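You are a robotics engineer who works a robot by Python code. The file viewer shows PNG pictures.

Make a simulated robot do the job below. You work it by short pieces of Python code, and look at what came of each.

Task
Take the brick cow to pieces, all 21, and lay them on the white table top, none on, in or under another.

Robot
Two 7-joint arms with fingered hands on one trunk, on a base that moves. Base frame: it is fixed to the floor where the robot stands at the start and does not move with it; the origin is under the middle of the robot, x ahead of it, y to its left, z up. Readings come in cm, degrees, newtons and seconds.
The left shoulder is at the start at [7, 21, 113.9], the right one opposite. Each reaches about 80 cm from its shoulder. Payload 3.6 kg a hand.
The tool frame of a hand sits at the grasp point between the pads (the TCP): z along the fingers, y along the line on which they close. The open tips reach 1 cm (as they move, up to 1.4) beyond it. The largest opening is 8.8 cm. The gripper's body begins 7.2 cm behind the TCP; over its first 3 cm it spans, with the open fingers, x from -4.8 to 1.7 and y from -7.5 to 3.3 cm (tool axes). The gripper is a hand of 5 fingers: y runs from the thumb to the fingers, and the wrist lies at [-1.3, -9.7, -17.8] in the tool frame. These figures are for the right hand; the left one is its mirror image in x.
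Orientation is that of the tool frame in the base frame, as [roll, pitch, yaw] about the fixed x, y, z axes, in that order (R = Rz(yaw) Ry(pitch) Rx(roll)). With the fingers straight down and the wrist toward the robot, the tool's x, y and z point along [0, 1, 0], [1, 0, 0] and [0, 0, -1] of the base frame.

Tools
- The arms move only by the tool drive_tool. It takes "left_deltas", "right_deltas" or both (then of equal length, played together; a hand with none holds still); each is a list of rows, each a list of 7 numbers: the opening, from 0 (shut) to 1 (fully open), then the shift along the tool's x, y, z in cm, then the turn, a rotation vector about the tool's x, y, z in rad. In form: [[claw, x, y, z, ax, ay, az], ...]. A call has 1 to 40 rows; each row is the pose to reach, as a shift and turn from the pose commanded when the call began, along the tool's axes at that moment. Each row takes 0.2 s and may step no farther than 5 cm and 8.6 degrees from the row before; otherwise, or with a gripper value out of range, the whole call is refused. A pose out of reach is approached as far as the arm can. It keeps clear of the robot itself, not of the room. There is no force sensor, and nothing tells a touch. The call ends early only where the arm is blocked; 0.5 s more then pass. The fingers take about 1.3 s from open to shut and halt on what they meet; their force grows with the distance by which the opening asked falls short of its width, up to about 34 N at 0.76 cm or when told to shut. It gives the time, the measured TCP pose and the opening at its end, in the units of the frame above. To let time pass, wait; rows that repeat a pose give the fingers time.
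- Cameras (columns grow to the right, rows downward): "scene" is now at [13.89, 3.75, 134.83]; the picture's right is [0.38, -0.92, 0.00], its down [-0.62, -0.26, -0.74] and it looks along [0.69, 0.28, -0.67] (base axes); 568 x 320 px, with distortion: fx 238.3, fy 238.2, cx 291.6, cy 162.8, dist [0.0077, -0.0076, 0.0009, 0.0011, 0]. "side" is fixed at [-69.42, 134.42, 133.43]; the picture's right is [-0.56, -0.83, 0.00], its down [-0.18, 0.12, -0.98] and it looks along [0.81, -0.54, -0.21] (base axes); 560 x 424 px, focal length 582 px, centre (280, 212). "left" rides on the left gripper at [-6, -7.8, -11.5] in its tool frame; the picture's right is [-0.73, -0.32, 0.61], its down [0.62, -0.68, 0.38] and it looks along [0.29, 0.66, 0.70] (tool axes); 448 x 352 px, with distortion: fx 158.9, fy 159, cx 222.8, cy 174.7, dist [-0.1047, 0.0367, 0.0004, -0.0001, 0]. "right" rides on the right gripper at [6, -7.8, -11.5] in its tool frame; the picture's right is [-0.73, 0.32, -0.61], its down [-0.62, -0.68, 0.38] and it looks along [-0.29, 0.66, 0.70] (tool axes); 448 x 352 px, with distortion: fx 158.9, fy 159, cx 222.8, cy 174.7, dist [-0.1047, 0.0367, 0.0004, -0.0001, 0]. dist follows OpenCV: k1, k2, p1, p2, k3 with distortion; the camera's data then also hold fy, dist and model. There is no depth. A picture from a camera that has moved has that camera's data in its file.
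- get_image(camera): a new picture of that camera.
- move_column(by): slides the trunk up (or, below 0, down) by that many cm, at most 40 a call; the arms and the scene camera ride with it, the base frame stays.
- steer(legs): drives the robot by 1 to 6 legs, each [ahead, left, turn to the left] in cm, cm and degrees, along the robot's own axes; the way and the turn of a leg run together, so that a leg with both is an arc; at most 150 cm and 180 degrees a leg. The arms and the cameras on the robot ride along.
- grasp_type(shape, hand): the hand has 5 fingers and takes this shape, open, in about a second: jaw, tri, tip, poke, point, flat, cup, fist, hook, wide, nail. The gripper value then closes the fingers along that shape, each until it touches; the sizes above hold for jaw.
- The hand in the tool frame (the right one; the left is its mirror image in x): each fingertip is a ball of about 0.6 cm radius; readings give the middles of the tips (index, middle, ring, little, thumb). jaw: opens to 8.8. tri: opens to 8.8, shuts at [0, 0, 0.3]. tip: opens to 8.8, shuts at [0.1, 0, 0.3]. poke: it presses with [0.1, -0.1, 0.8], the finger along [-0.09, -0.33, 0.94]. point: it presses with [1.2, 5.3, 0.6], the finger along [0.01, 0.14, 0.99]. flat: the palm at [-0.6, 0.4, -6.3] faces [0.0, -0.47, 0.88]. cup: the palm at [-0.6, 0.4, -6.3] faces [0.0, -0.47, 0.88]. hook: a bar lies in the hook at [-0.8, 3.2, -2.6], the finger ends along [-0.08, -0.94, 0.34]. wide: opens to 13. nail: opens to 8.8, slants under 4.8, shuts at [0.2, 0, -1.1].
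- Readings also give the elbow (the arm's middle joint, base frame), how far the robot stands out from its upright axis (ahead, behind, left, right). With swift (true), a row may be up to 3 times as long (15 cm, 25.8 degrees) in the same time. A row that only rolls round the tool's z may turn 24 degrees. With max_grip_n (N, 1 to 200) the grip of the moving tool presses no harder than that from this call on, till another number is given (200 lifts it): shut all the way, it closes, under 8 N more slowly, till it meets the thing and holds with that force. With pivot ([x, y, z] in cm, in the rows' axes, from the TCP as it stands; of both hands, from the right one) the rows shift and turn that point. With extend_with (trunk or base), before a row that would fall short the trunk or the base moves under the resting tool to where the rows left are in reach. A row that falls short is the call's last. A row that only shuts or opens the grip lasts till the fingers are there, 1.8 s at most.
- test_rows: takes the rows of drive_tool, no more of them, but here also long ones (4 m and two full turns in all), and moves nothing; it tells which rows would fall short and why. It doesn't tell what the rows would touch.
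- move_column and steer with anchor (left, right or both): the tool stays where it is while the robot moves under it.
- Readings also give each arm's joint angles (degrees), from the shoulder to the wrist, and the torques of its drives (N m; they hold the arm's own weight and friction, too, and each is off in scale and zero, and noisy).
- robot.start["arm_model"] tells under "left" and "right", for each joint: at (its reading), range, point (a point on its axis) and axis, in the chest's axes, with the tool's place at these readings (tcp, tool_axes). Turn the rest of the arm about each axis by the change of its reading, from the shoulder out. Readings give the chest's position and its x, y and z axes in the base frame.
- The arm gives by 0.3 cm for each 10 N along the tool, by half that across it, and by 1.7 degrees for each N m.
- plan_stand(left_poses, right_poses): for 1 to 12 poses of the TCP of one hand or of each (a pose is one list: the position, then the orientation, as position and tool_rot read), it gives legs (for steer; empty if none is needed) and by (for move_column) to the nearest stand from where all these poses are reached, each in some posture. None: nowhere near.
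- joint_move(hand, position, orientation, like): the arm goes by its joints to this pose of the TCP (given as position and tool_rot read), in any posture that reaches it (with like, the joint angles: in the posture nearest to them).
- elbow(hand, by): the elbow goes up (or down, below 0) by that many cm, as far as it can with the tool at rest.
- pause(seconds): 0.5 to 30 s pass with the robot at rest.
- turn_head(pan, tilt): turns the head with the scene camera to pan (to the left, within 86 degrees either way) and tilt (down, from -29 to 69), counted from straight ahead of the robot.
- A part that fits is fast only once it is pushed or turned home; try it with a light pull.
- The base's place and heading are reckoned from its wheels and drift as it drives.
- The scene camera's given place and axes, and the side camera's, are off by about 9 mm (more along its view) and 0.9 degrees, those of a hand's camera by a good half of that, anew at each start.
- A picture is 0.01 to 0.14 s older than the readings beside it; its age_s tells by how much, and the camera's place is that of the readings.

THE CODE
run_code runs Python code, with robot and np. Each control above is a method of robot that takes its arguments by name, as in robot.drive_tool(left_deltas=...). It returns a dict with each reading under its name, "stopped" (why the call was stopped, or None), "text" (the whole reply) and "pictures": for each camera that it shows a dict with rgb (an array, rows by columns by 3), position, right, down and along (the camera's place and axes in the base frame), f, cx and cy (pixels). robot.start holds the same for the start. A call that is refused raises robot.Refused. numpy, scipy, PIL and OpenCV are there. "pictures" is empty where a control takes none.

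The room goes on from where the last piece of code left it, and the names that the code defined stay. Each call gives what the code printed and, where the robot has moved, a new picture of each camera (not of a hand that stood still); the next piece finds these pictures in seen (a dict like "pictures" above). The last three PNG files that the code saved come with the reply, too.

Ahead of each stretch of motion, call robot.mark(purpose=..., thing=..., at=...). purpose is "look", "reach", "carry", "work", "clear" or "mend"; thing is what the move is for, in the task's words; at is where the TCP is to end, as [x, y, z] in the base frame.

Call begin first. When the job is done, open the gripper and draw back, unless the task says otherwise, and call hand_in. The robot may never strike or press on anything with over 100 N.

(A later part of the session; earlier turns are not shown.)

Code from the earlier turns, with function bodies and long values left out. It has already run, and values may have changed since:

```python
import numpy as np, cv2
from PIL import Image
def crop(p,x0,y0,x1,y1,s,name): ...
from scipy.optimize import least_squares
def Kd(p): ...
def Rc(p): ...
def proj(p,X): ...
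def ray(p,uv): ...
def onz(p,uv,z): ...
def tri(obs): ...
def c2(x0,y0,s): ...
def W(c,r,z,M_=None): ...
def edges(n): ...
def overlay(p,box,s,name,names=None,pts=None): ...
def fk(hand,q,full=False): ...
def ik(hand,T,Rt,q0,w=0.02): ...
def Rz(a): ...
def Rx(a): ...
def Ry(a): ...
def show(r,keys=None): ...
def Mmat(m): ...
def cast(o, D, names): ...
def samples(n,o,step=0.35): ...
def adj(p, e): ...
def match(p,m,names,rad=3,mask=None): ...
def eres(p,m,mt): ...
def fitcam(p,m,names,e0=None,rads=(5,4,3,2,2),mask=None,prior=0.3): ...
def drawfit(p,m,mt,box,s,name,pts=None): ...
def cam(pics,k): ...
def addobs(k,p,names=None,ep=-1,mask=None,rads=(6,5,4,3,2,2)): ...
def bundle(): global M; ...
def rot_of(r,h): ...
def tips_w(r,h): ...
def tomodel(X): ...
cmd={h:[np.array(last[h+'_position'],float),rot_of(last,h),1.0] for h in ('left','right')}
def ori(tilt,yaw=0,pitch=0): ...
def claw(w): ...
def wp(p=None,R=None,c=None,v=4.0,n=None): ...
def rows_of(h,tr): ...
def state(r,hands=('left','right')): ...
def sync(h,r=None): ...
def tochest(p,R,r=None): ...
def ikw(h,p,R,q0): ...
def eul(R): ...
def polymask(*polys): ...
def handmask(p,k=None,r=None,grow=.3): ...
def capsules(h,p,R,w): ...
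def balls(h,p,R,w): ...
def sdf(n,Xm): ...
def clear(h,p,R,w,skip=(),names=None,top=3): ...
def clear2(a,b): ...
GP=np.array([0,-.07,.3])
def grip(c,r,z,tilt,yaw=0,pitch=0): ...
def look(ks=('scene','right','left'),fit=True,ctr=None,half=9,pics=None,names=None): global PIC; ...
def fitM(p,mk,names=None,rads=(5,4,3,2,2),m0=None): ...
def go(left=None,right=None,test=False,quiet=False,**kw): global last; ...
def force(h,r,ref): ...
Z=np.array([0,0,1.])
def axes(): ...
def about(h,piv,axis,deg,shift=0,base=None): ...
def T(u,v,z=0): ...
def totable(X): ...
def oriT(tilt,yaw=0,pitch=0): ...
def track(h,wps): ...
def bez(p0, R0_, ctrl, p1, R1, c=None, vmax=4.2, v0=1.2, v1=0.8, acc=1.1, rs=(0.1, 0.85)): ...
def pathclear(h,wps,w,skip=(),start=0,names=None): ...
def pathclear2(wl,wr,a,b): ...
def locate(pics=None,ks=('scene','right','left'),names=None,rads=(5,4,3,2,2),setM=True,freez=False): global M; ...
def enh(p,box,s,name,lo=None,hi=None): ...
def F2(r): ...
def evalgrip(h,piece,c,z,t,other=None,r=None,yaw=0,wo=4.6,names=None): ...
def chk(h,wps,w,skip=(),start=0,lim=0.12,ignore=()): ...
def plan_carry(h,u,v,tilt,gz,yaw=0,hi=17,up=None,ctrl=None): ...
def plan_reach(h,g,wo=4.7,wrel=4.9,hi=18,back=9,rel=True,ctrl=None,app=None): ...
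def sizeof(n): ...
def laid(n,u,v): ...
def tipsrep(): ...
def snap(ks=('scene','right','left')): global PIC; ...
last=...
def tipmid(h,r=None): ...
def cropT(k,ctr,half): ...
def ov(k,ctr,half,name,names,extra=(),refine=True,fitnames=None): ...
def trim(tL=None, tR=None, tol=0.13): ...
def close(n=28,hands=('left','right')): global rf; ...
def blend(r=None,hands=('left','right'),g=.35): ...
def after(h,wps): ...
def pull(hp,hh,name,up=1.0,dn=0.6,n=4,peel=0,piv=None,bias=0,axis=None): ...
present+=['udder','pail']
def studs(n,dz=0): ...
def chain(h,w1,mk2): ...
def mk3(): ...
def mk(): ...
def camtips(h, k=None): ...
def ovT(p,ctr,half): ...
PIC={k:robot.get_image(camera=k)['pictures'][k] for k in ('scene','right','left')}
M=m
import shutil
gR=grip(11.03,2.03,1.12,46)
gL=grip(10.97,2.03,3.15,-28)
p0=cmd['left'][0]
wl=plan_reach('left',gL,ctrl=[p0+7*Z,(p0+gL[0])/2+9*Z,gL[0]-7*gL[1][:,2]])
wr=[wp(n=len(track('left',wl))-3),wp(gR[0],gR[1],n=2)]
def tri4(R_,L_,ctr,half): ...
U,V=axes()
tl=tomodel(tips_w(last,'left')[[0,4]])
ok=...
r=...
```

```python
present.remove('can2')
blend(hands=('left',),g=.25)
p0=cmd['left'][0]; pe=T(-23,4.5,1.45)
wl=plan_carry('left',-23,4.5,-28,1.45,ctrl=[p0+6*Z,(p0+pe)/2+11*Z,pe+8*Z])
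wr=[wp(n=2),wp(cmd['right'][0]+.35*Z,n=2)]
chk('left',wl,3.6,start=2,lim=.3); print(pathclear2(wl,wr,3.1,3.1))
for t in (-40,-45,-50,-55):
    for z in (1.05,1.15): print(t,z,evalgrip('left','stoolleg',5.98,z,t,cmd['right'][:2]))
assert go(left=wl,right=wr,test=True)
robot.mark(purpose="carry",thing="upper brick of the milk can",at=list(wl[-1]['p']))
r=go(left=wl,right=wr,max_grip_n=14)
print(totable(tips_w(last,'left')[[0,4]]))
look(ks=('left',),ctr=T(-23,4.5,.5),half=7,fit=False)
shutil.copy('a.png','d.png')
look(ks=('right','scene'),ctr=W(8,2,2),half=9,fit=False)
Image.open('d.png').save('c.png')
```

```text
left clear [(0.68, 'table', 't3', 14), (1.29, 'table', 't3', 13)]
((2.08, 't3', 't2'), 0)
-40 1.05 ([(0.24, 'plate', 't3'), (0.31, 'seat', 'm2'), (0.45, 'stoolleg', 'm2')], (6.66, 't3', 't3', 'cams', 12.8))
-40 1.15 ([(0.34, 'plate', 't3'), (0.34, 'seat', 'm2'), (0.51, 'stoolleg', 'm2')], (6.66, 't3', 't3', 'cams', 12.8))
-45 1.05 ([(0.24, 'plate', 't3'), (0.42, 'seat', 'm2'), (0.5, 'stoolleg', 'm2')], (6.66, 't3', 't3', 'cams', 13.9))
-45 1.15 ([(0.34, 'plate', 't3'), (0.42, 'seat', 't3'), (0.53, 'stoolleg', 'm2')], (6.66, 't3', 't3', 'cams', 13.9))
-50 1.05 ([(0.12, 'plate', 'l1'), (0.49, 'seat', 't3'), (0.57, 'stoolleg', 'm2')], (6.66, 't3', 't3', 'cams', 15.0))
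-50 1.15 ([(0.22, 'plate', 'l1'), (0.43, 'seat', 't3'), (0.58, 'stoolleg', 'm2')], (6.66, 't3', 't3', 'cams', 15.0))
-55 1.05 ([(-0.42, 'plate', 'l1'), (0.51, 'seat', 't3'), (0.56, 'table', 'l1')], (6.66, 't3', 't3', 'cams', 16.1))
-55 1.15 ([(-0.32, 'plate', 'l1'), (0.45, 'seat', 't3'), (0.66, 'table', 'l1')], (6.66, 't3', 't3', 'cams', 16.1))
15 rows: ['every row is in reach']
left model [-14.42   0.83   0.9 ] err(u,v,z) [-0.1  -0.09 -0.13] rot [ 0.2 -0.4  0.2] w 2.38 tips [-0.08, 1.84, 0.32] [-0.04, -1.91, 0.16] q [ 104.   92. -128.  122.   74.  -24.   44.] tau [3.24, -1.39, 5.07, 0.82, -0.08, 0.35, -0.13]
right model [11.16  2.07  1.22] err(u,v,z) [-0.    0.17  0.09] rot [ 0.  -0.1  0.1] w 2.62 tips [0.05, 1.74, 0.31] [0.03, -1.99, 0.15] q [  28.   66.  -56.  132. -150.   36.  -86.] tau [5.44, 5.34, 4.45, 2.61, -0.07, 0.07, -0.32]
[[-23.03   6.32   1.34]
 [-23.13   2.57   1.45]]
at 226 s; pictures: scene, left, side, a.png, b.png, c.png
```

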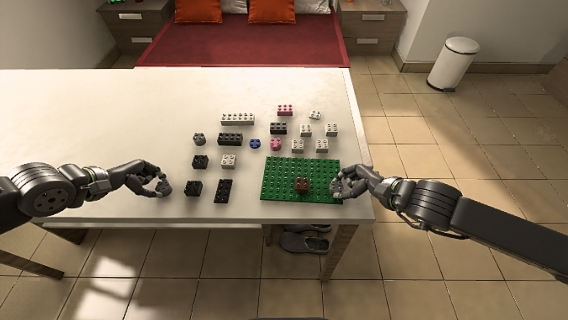

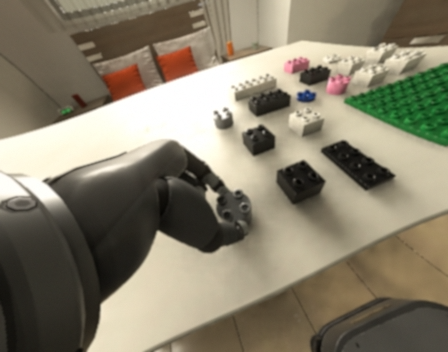

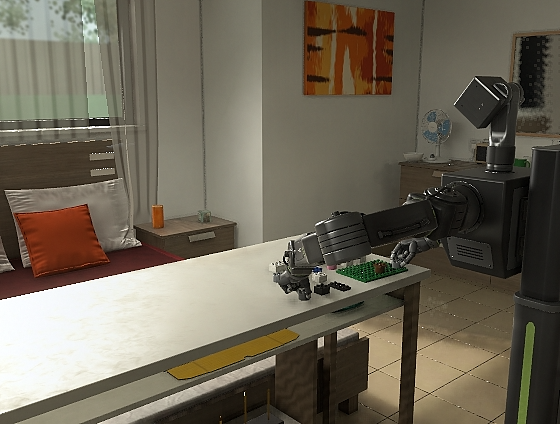

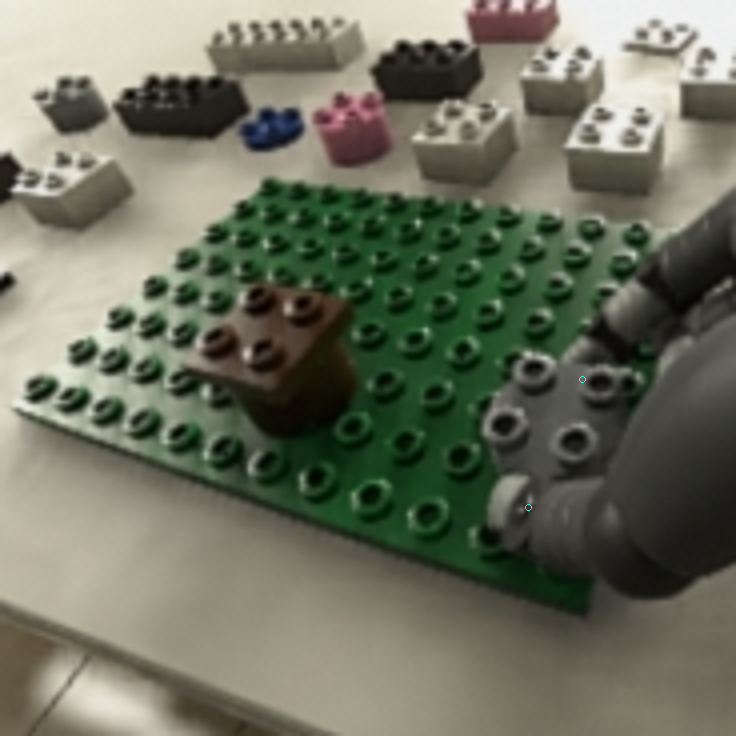

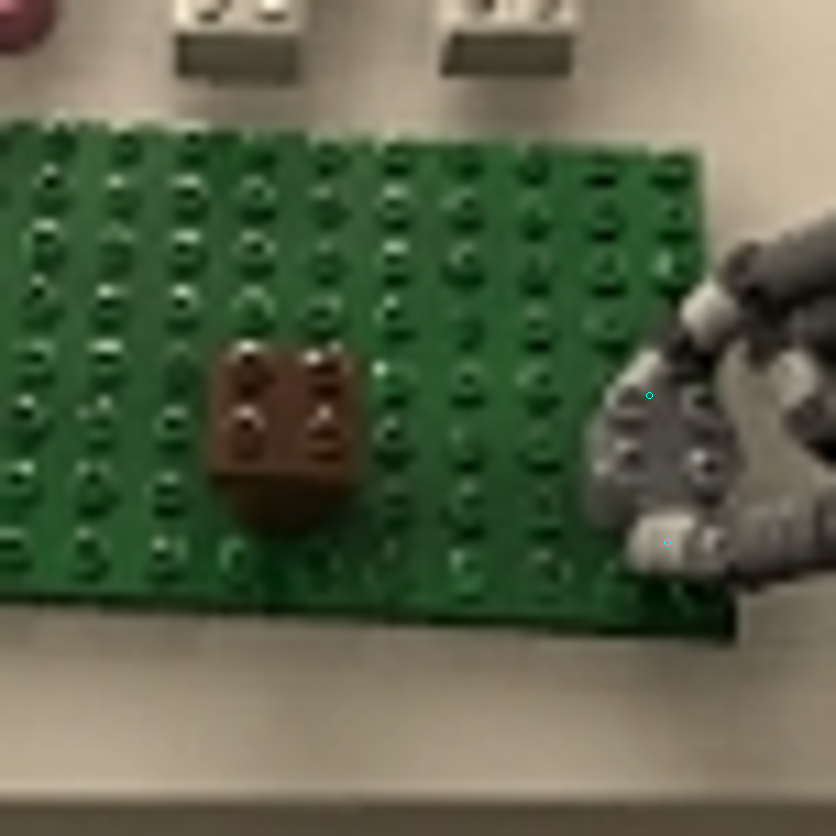

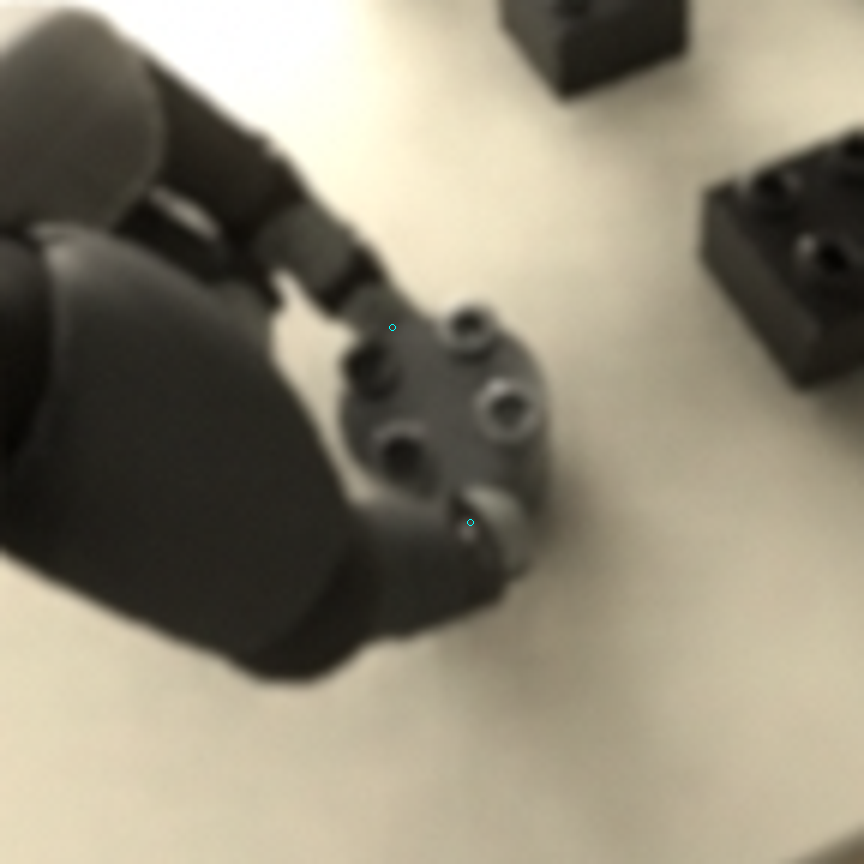

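```python
laid('can2',-23.1,4.5)
locate(PIC,ks=('scene','right'))
blend(hands=('left',),g=.25)
gL=grip(5.93,2.0,1.1,-45)
for c,z,t in ((6.5,2.2,25),(6.6,2.2,25),(6.6,2.15,35),(6.7,2.15,35),(6.6,2.15,45),(6.7,2.15,45)):
    print(c,z,t,evalgrip('right','seat',c,z,t,gL,names=['plate','stoolleg','seat']))
p0=cmd['left'][0]
wl=plan_reach('left',gL,ctrl=[p0+9*Z,(p0+gL[0])/2+11*Z,gL[0]-4*gL[1][:,2]+4*Z])
chk('left',wl,None,start=4,lim=.15); print(pathclear2(wl,None,4.7,3.1))
assert go(left=wl,test=True)
robot.mark(purpose="reach",thing="leg of the stool",at=list(gL[0]))
r=go(left=wl,max_grip_n=14)
tipsrep()
look(ks=('right','left'),ctr=W(6,2,2),half=6,fit=False)
```

```text
plate moved (u,v,z) [0.16 0.06 0.  ] yaw -0.19 | total [0.19 1.64 0.05] -2.9 {'scene': (198, 0.16), 'right': (121, 0.34)}
6.5 2.2 25 ([(0.25, 'stoolleg', 't3'), (1.01, 'seat', 'i2'), (1.39, 'plate', 't3')], (-0.01, 't3', 't3', 'cams', 2.1))
6.6 2.2 25 ([(0.31, 'stoolleg', 't3'), (1.01, 'seat', 'i2'), (1.39, 'plate', 't3')], (0.1, 't3', 't3', 'cams', 2.3))
6.6 2.15 35 ([(0.31, 'stoolleg', 't3'), (0.92, 'seat', 'i2'), (1.34, 'plate', 't3')], (0.06, 't3', 't3', 'cams', 4.5))
6.7 2.15 35 ([(0.38, 'stoolleg', 't3'), (0.95, 'seat', 'i2'), (1.34, 'plate', 't3')], (0.18, 't3', 't3', 'cams', 4.7))
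6.6 2.15 45 ([(0.31, 'stoolleg', 't3'), (0.89, 'seat', 'i2'), (1.34, 'plate', 't3')], (0.06, 't3', 't3', 'cams', 6.7))
6.7 2.15 45 ([(0.38, 'stoolleg', 't3'), (0.94, 'seat', 'i2'), (1.34, 'plate', 't3')], (0.18, 't3', 't3', 'cams', 6.9))
left clear [(0.05, 'plate', 't3', 15), (0.5, 'seat', 'm2', 15)]
Traceback (most recent call last):
  File "code93", line 9, in <module>
    chk('left',wl,None,start=4,lim=.15); print(pathclear2(wl,None,4.7,3.1))
    ~~~^^^^^^^^^^^^^^^^^^^^^^^^^^^^^^^^
  File "code24", line 8, in chk
    bad=sorted(bad)[:2]; print(h,'clear',bad); assert bad[0][0]>=lim,'too close'
                                                      ^^^^^^^^^^^^^^
AssertionError: too close
at 226 s; pictures: none, as the robot has not moved
```

```python
gL=grip(5.93,2.0,1.13,-45)
wl=plan_reach('left',gL,ctrl=[p0+9*Z,(p0+gL[0])/2+11*Z,gL[0]-4*gL[1][:,2]+4*Z])
chk('left',wl,None,start=4,lim=.05); print(pathclear2(wl,None,4.7,3.1))
assert go(left=wl,test=True)
robot.mark(purpose="reach",thing="leg of the stool",at=list(gL[0]))
r=go(left=wl,max_grip_n=14)
tipsrep()
look(ks=('right','left'),ctr=W(6,2,2),half=6,fit=False)
```

```text
left clear [(0.08, 'plate', 't3', 15), (0.51, 'seat', 'm2', 15)]
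((6.62, 't3', 't3'), 15)
16 rows: ['every row is in reach']
left model [5.79 2.1  1.39] err(u,v,z) [-0.02  0.09  0.04] rot [ 0.3 -0.2 -0. ] w 4.79 tips [0.01, 2.91, 0.37] [0.04, -3.05, 0.2] q [  72.   42. -103.  125.   12.  -44.  128.] tau [9.06, 0.52, 5.73, 2.43, -0.4, 0.23, -0.06]
left tips [[5.95, 3.92, 1.13], [5.86, 0.19, 1.2]]
right tips [[10.92, 3.15, 1.03], [10.99, 0.78, 1.19]]
at 231 s; pictures: scene, left, side, a.png, b.png
```

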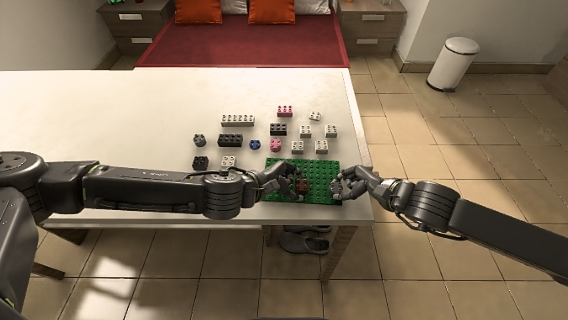

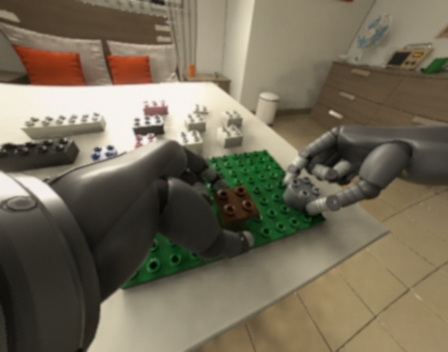

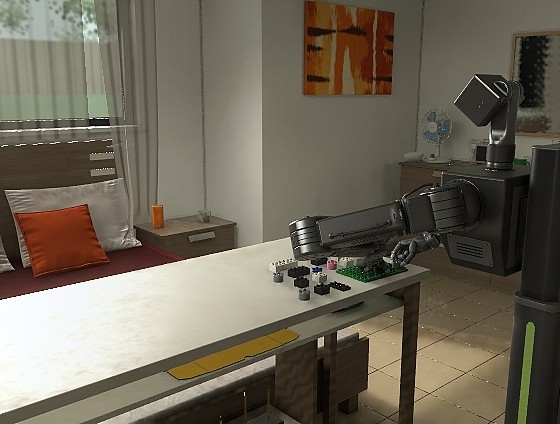

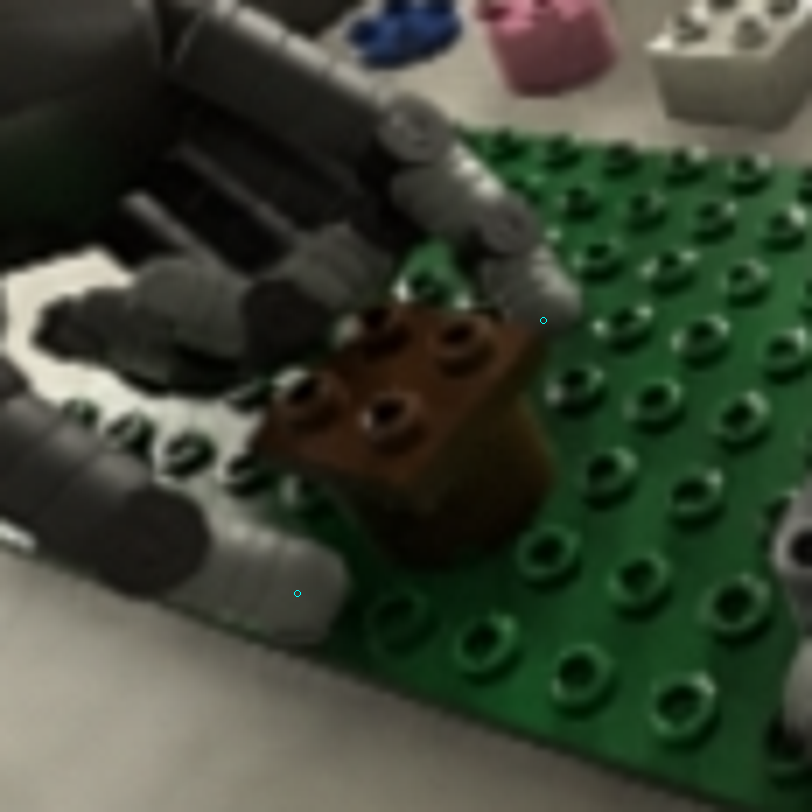

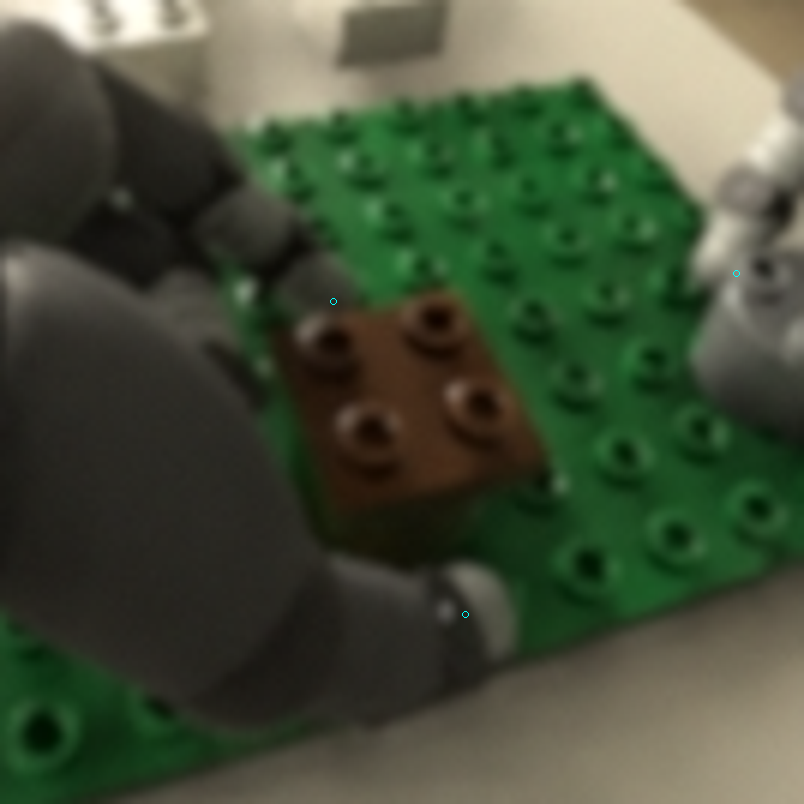

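```python
A=tri4({'NL':(305,397),'NR':(388,415),'FL':(378,322),'FR':(462,339)},{'NL':(372,431),'NR':(481,405),'FL':(331,341),'FR':(437,318)},W(6,2,2),6)
print(tomodel(cmd['right'][0]+cmd['right'][1]@GP))
U,V=axes()
pp=about('right',W(11,3,0),U,-12,.45*Z)
wr=[wp(*pp,n=6)]
print(pathclear('right',wr,3.1,skip=('can1',),start=0))
go(right=wr,test=True)
```

```text
NL [5.39 1.53 2.84] [array([-0.,  0.]), array([-0., -0.])]
NR [6.4  1.54 2.87] [array([-0.1,  0.2]), array([-0.1, -0.3])]
FL [5.37 2.56 2.84] [array([-0.,  0.]), array([-0., -0.])]
FR [6.43 2.56 2.85] [array([ 0., -0.]), array([0., 0.])]
mean [5.9  2.05 2.85]
[10.94  1.9   0.92]
[((0.05, 'plate', 'i3'), 0), ((0.11, 'plate', 'i3'), 1)]
6 rows: ['every row is in reach']
at 231 s; pictures: scene, side
```

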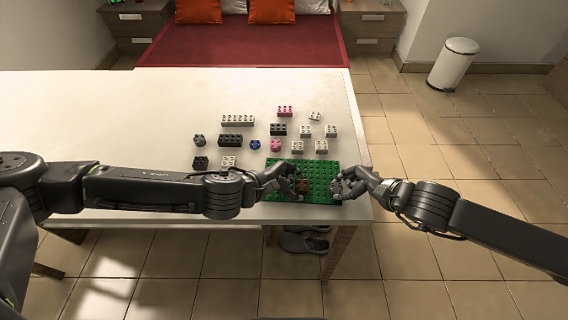

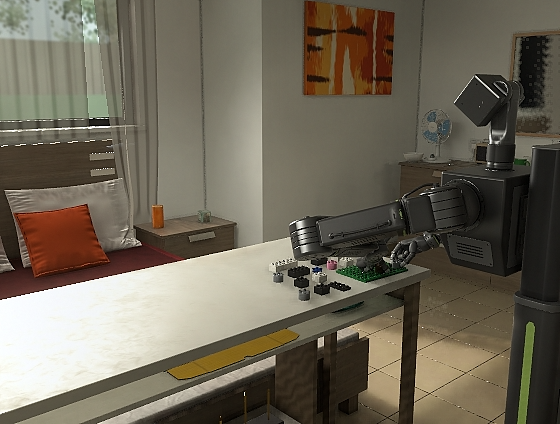

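```python
r=close(26)
tl=tomodel(tips_w(last,'left')[[0,4]])
ok=all(3.4<r[h+'_fingertips'][0][1]-r[h+'_fingertips'][4][1]<4.1 for h in ('left','right')) and tl[:,2].max()<1.6
print(ok)
if ok:
    r=pull('right','left','lower brick of the milk can',up=.55,dn=.8,n=6,peel=-12,piv=W(11,3,0)); tipsrep()
look(ks=('right','left'),ctr=W(9,2,1),half=8,fit=False)
```

```text
F L [ 0.55  1.63 -1.79] R [ 0.26  0.22 -1.09]
left tips [[5.85, 3.19, 1.13], [5.84, 0.81, 1.24]]
right tips [[10.81, 3.08, 1.15], [10.96, 0.77, 1.15]]
left span 3.80
right span 3.70
True
left model [5.79 2.06 1.05] err(u,v,z) [-0.01  0.03  0.5 ] rot [ 0.6 -0.6 -0.1] w 2.12 tips [-0.12, 1.5, 0.36] [-0.26, -2.06, 0.17] q [  71.   42. -103.  125.   11.  -43.  128.] tau [4.01, 0.9, -0.42, 0.17, 0.81, -0.63, -0.42]
right model [11.11  2.21  1.99] err(u,v,z) [ 0.06  0.16 -0.02] rot [-0.1 -0.   0.3] w 2.25 tips [0.03, 1.83, 0.27] [0.33, -1.88, 0.21] q [  38.   65.  -59.  128. -128.   41.  -94.] tau [7.55, 5.34, 6.43, 3.01, 0.06, -0.31, -0.16]
F L [-1.67 -0.05 14.95] R [-0.55  1.   -4.83]
left tips [[6.01, 3.0, 0.89], [5.98, 0.77, 1.09]]
right tips [[10.97, 3.3, 1.44], [10.89, 1.07, 2.47]]
at 236 s; pictures: scene, right, left, side, a.png, b.png
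```

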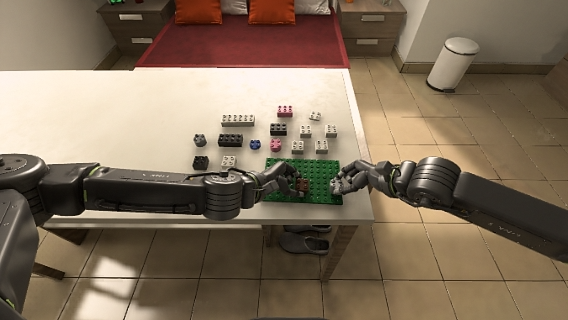

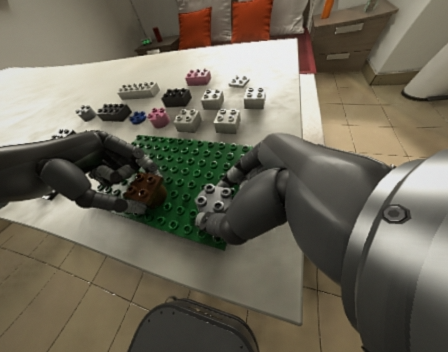

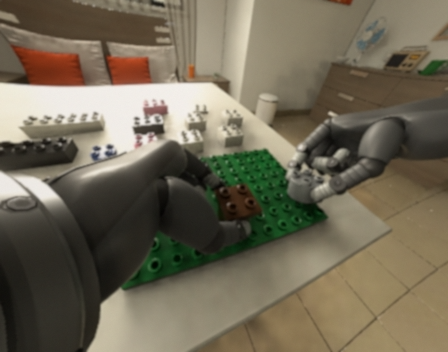

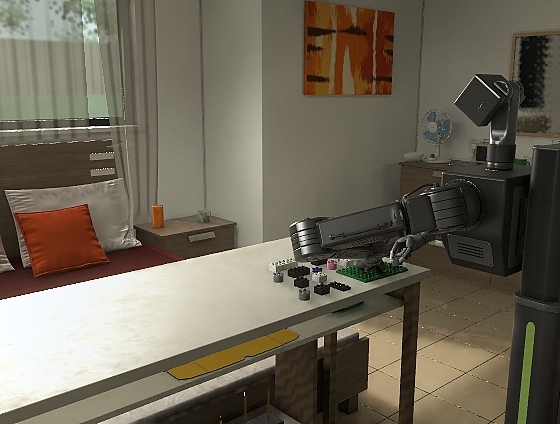

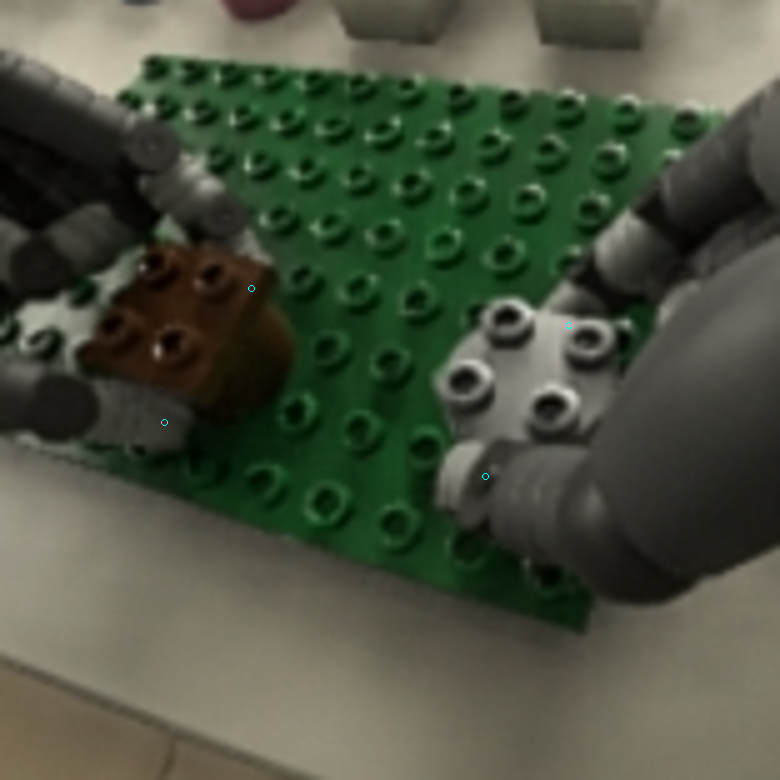

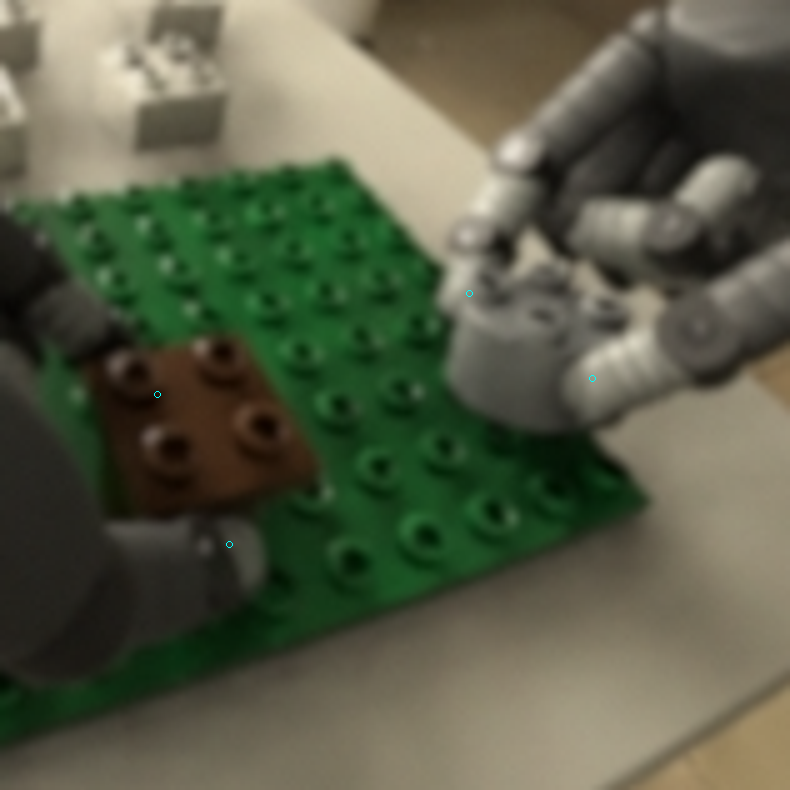

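```python
present.remove('can1')
blend(hands=('right',),g=.25)
p0=cmd['right'][0]; pe=T(21.3,18,1.2)
wr=plan_carry('right',21.3,18,44,1.2,ctrl=[p0+5*Z,pe+6*Z])
wl=[wp(cmd['left'][0]+.5*Z,n=2)]
chk('right',wr,3.7,start=1,lim=.25)
print(clear('right',*after('right',wr)[:2],4.9))
assert go(left=wl,right=wr,test=True)
robot.mark(purpose="carry",thing="lower brick of the milk can",at=list(wr[-1]['p']))
r=go(left=wl,right=wr,max_grip_n=14)
print(totable(tips_w(last,'right')[[0,4]])); tipsrep()
look(ks=('right',),ctr=T(21.3,18,.5),half=7,fit=False)
shutil.copy('a.png','d.png')
look(ks=('left','scene'),ctr=W(8,2,2),half=9,fit=False)
Image.open('d.png').save('c.png')
```

```text
right clear [(0.43, 'table', 't3', 7), (1.09, 'table', 't3', 6)]
[(0.43, 'table', 't3'), (1.22, 'plate', 't3'), (1.55, 'laid bodyR', 'i3')]
8 rows: ['every row is in reach']
left model [5.86 2.09 1.23] err(u,v,z) [0.1  0.07 0.18] rot [ 0.4 -0.3 -0.1] w 2.36 tips [-0.13, 1.81, 0.43] [0.0, -2.02, 0.29] q [  72.   42. -102.  125.   11.  -43.  128.] tau [7.41, 1.81, 3.22, 1.49, 0.06, -0.2, -0.24]
right model [13.04 10.71  0.71] err(u,v,z) [ 0.07  0.12 -0.02] rot [-0.  0. -0.] w 2.3 tips [-0.18, 1.88, 0.32] [-0.01, -1.89, 0.18] q [  46.   54.  -60.  100. -110.   32. -128.] tau [10.83, 4.01, 7.5, 3.39, 0.08, -0.43, -0.11]
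[[21.5  20.07  1.04]
 [21.47 16.3   1.26]]
left tips [[6.11, 3.22, 1.03], [5.99, 0.82, 1.01]]
right tips [[12.92, 11.88, 0.35], [13.03, 9.53, 0.57]]
at 238 s; pictures: scene, right, side, a.png, b.png, c.png
```

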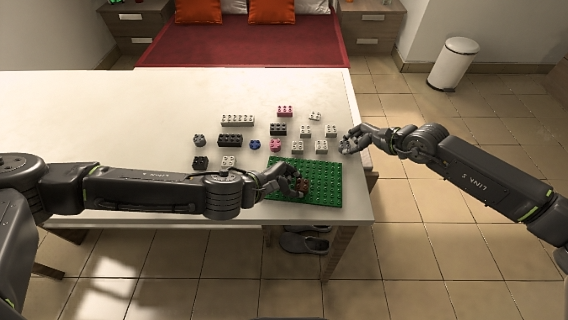

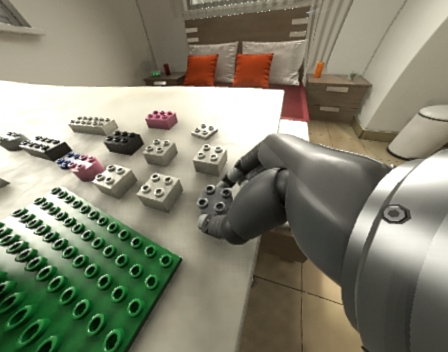

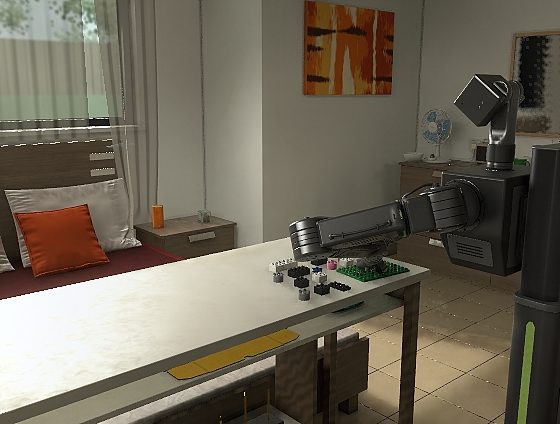

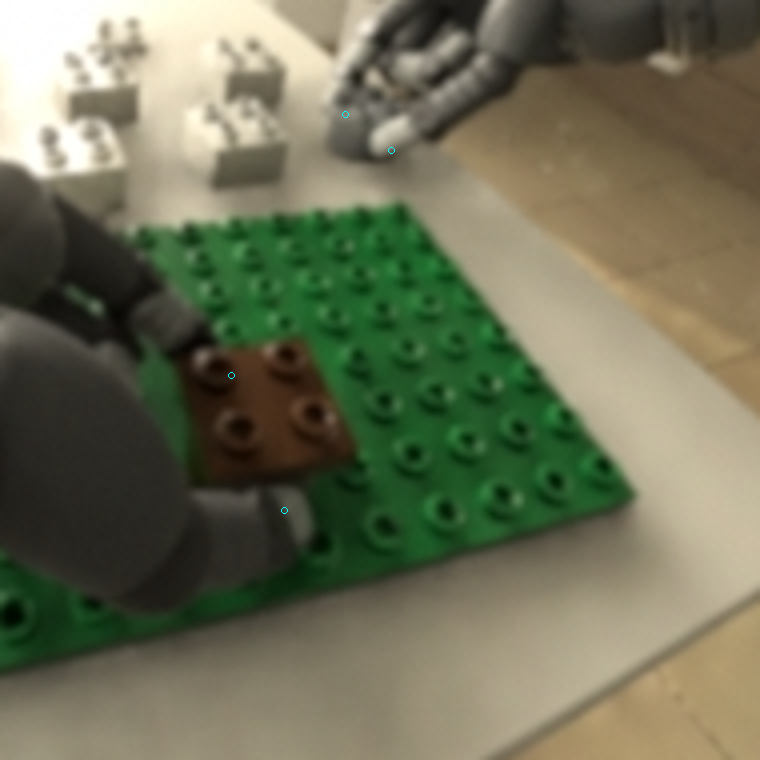

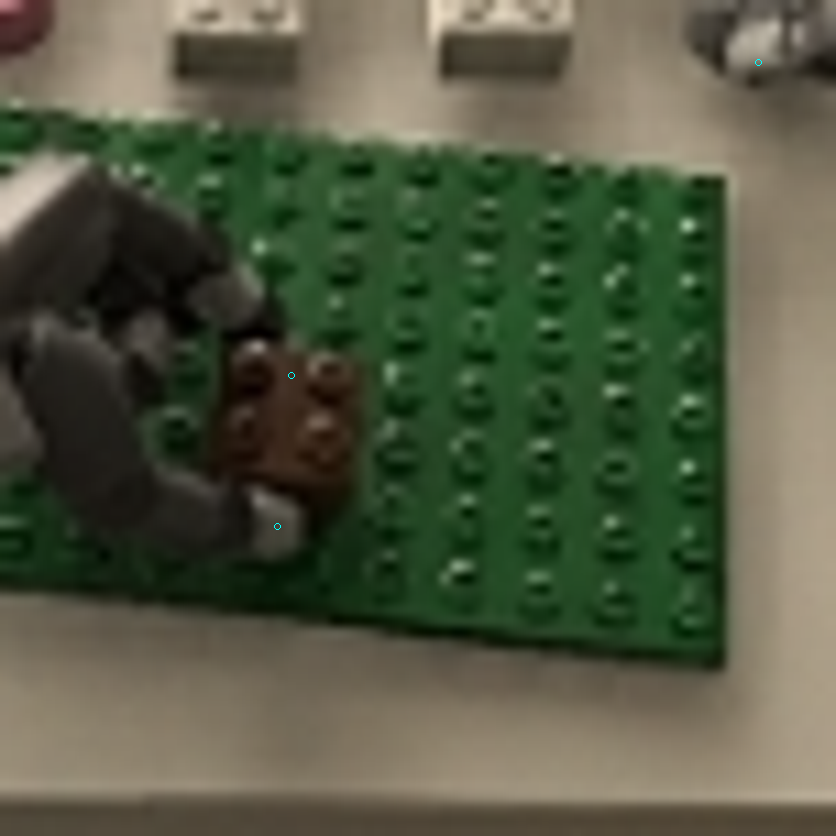

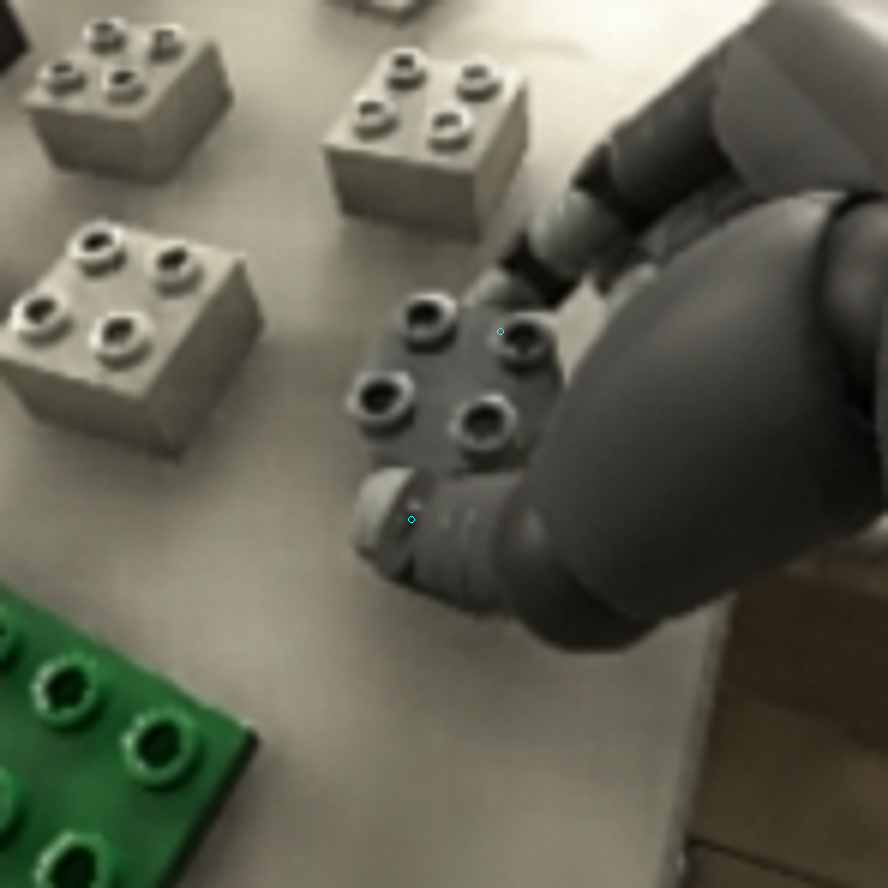

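```python
laid('can1',21.4,18.1)
def rotM(deg,piv):
    m=M.copy(); m[:3]=piv+Rz(deg)@(M[:3]-piv); m[3]+=deg; return m
Mold=M.copy(); M=rotM(-3.5,W(6,2,0))
locate(PIC,ks=('scene','right','left')); locate(PIC,ks=('scene','right','left'),rads=(2,2,2))
print([totable(W(c,r_,0)).round(1) for c,r_ in ((0,0),(12,0),(12,8),(0,8))]); tipsrep()
ov('left',W(8,2,1),9,'a.png',present,refine=False); ov('scene',W(6,4,1),14,'b.png',present,refine=False)
for c,z,t in ((6.6,2.2,25),(6.6,2.2,35),(6.7,2.2,35),(6.7,2.2,45)):
    print(c,z,t,evalgrip('right','seat',c,z,t,(np.array(last['left_position']),cmd['left'][1])))
```

```text
plate moved (u,v,z) [-0.01 -0.04  0.  ] yaw -0.26 | total [0.36 1.58 0.05] -6.7 {'scene': (135, 0.31), 'left': (77, 0.44)}
plate moved (u,v,z) [-0. -0.  0.] yaw 0.00 | total [0.36 1.58 0.05] -6.7 {'scene': (135, 0.31), 'left': (77, 0.43)}
[array([-0.3,  2.7,  0.7]), array([18.7,  0.5,  0.7]), array([20.2, 13.2,  0.7]), array([ 1.2, 15.5,  0.7])]
left tips [[6.06, 3.25, 1.02], [6.09, 0.85, 1.01]]
right tips [[12.28, 12.34, 0.35], [12.54, 10.0, 0.57]]
6.6 2.2 25 ([(0.31, 'stoolleg', 't3'), (1.01, 'seat', 'i2'), (1.39, 'plate', 't3')], (-0.04, 't3', 't3', 'cams', 1.7))
6.6 2.2 35 ([(0.31, 'stoolleg', 't3'), (0.95, 'seat', 'i2'), (1.39, 'plate', 't3')], (-0.04, 't3', 't3', 'cams', 3.9))
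6.7 2.2 35 ([(0.38, 'stoolleg', 't3'), (0.98, 'seat', 'i2'), (1.39, 'plate', 't3')], (0.07, 't3', 't3', 'cams', 4.1))
6.7 2.2 45 ([(0.38, 'stoolleg', 't3'), (0.96, 'seat', 'i2'), (1.39, 'plate', 't3')], (0.07, 't3', 't3', 'cams', 6.2))
at 238 s; pictures: a.png, b.png
```

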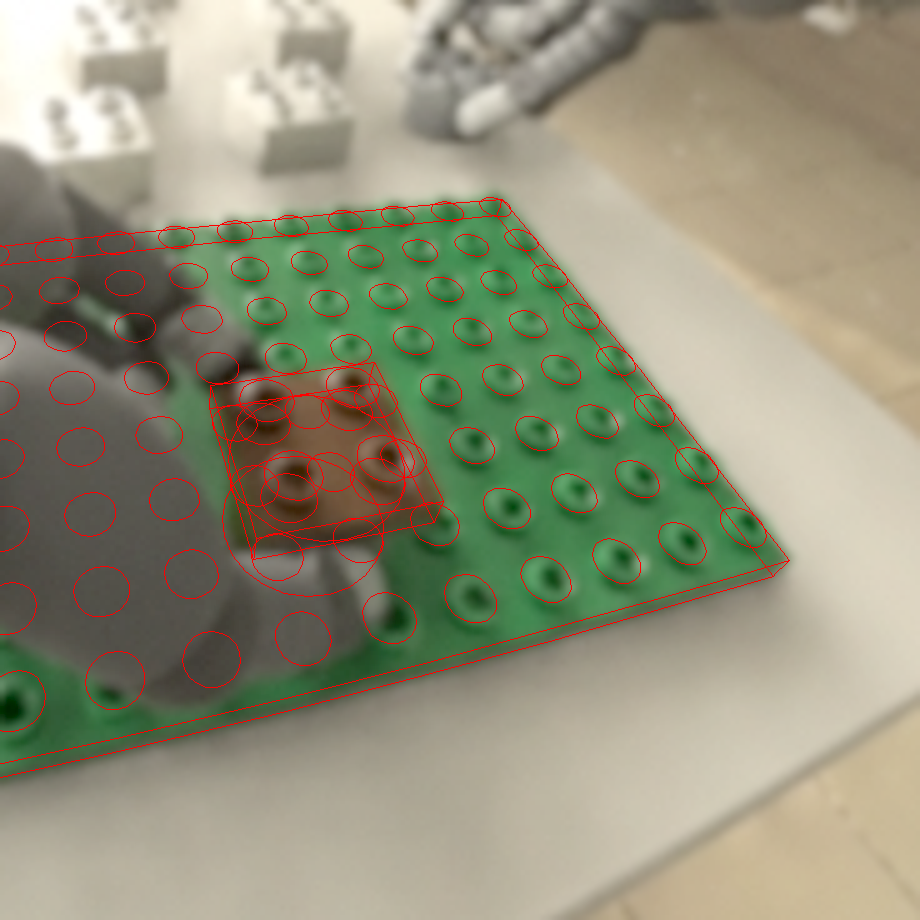

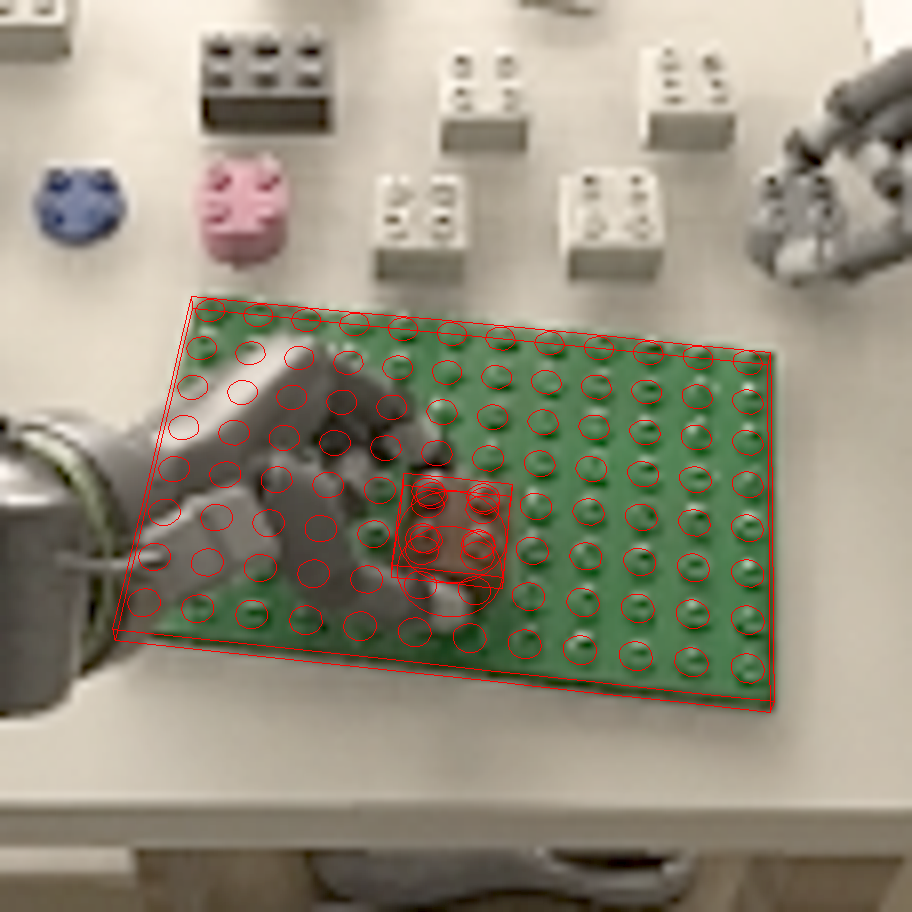

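```python
blend(hands=('right',),g=.25)
gR=grip(6.68,2.05,2.12,36)
p0=cmd['right'][0]
wr=plan_reach('right',gR,ctrl=[p0+7*Z,gR[0]-4*gR[1][:,2]+2.5*Z])
chk('right',wr,None,start=4,lim=.2); print(pathclear2(None,wr,3.1,4.7))
assert go(right=wr,test=True)
robot.mark(purpose="reach",thing="seat of the stool",at=list(gR[0]))
r=go(right=wr,max_grip_n=14)
tipsrep()
look(ks=('right','left'),ctr=W(6,2,2),half=5,fit=False)
```

```text
right clear [(0.53, 'seat', 't3', 10), (0.58, 'seat', 't3', 11)]
((0.3, 't3', 't3'), 11)
12 rows: ['every row is in reach']
right model [6.77 2.05 2.27] err(u,v,z) [-0.04 -0.08 -0.09] rot [ 0.2  0.  -0.1] w 4.54 tips [-0.01, 2.91, 0.42] [0.03, -3.0, 0.28] q [  38.   47.  -62.  135. -159.   67.  -82.] tau [8.91, 1.84, 5.52, 3.44, -0.21, -0.19, -0.12]
left tips [[6.04, 3.14, 1.06], [6.1, 0.81, 1.12]]
right tips [[6.62, 3.87, 1.94], [6.65, 0.17, 2.06]]
at 242 s; pictures: scene, right, side, a.png, b.png
```

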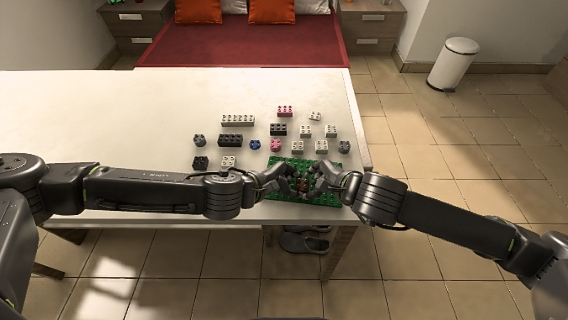

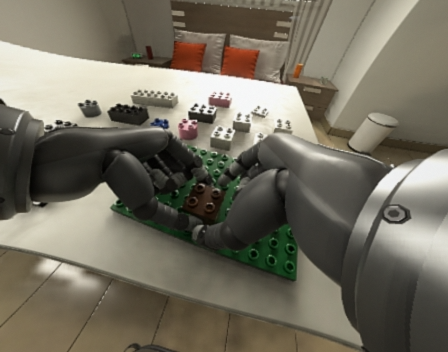

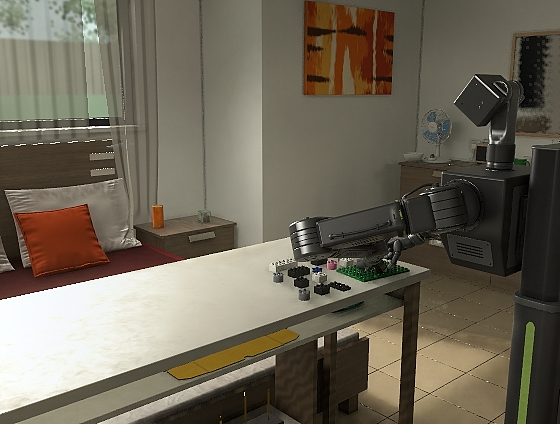

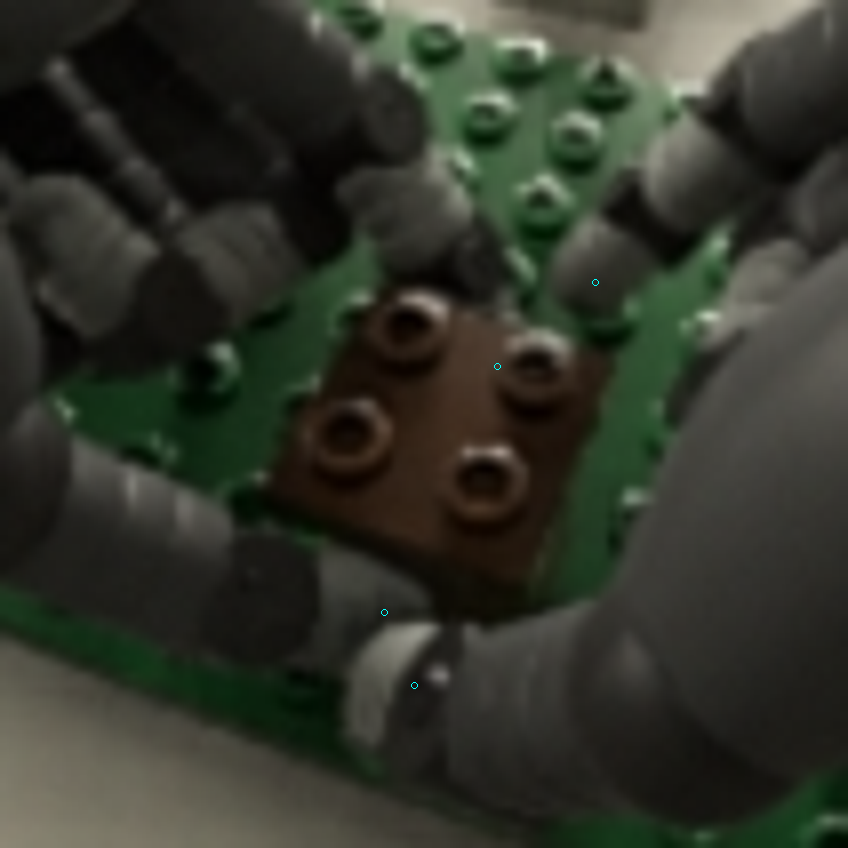

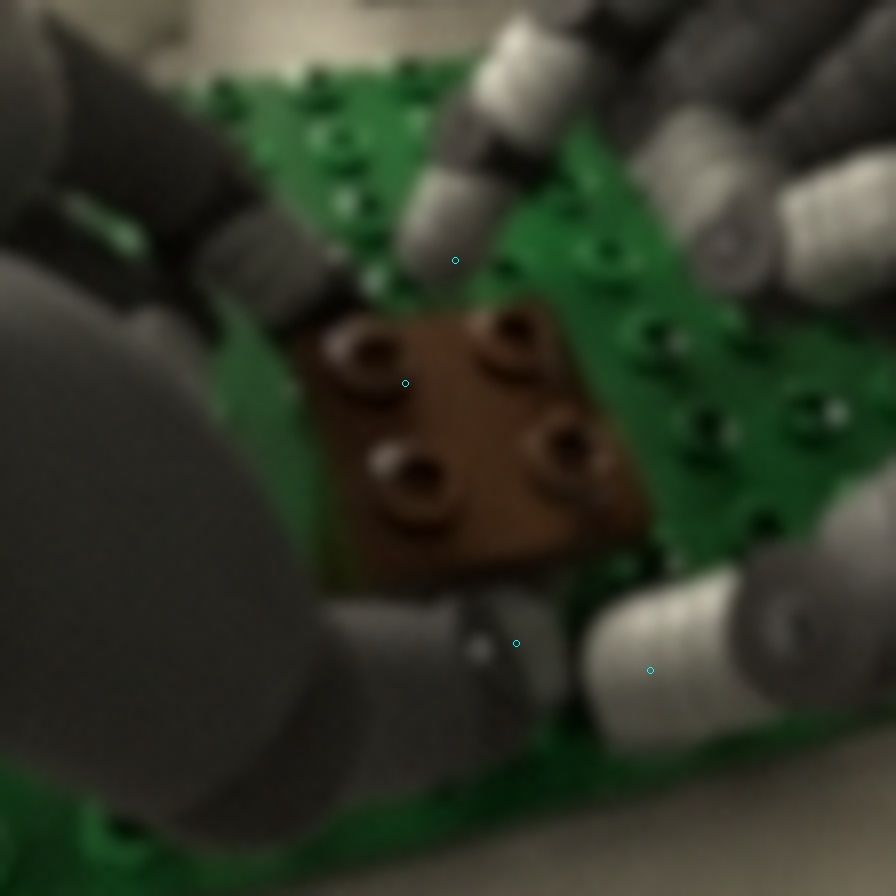

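```python
A=tri4({'NL':(349,434),'NR':(487,480),'FL':(410,321),'FR':(537,363)},{'NL':(415,480),'NR':(568,446),'FL':(370,352),'FR':(512,330)},W(6,2,2),5)
# stud tops from the right camera alone (known 1.6 cm pitch)
p=cam(PIC,'right'); ctr=W(6,2,2); uv=proj(p,ctr)[0]; hp=int(min(150,5*p['f']/max(4,(ctr-p['position'])@p['along']))); s=max(2,int(900/(2*hp))); bx=np.array([int(uv[0])-hp,int(uv[1])-hp])
obs=(np.array([(349,434),(487,480),(410,321),(537,363)])+.5)/s-.5+bx
f=lambda x:(proj(p,np.array([W(c+x[0],r_+x[1],2.9+x[2]) for c,r_ in ((5.5,1.5),(6.5,1.5),(5.5,2.5),(6.5,2.5))]))-obs).ravel()
q=least_squares(f,np.zeros(3)); print(q.x,abs(q.fun).max())
```

```text
NL [5.53 1.59 2.57] [array([ 0.1, -0.5]), array([0.2, 0.5])]
NR [6.59 1.58 2.68] [array([ 0.2, -0.7]), array([0.2, 0.7])]
FL [5.53 2.65 2.64] [array([ 0.1, -0.6]), array([0.2, 0.6])]
FR [6.56 2.61 2.73] [array([ 0.1, -0.6]), array([0.2, 0.6])]
mean [6.05 2.11 2.66]
[ 0.15 -0.12  0.22] 0.3257002764614185
at 242 s; pictures: none, as the robot has not moved
```

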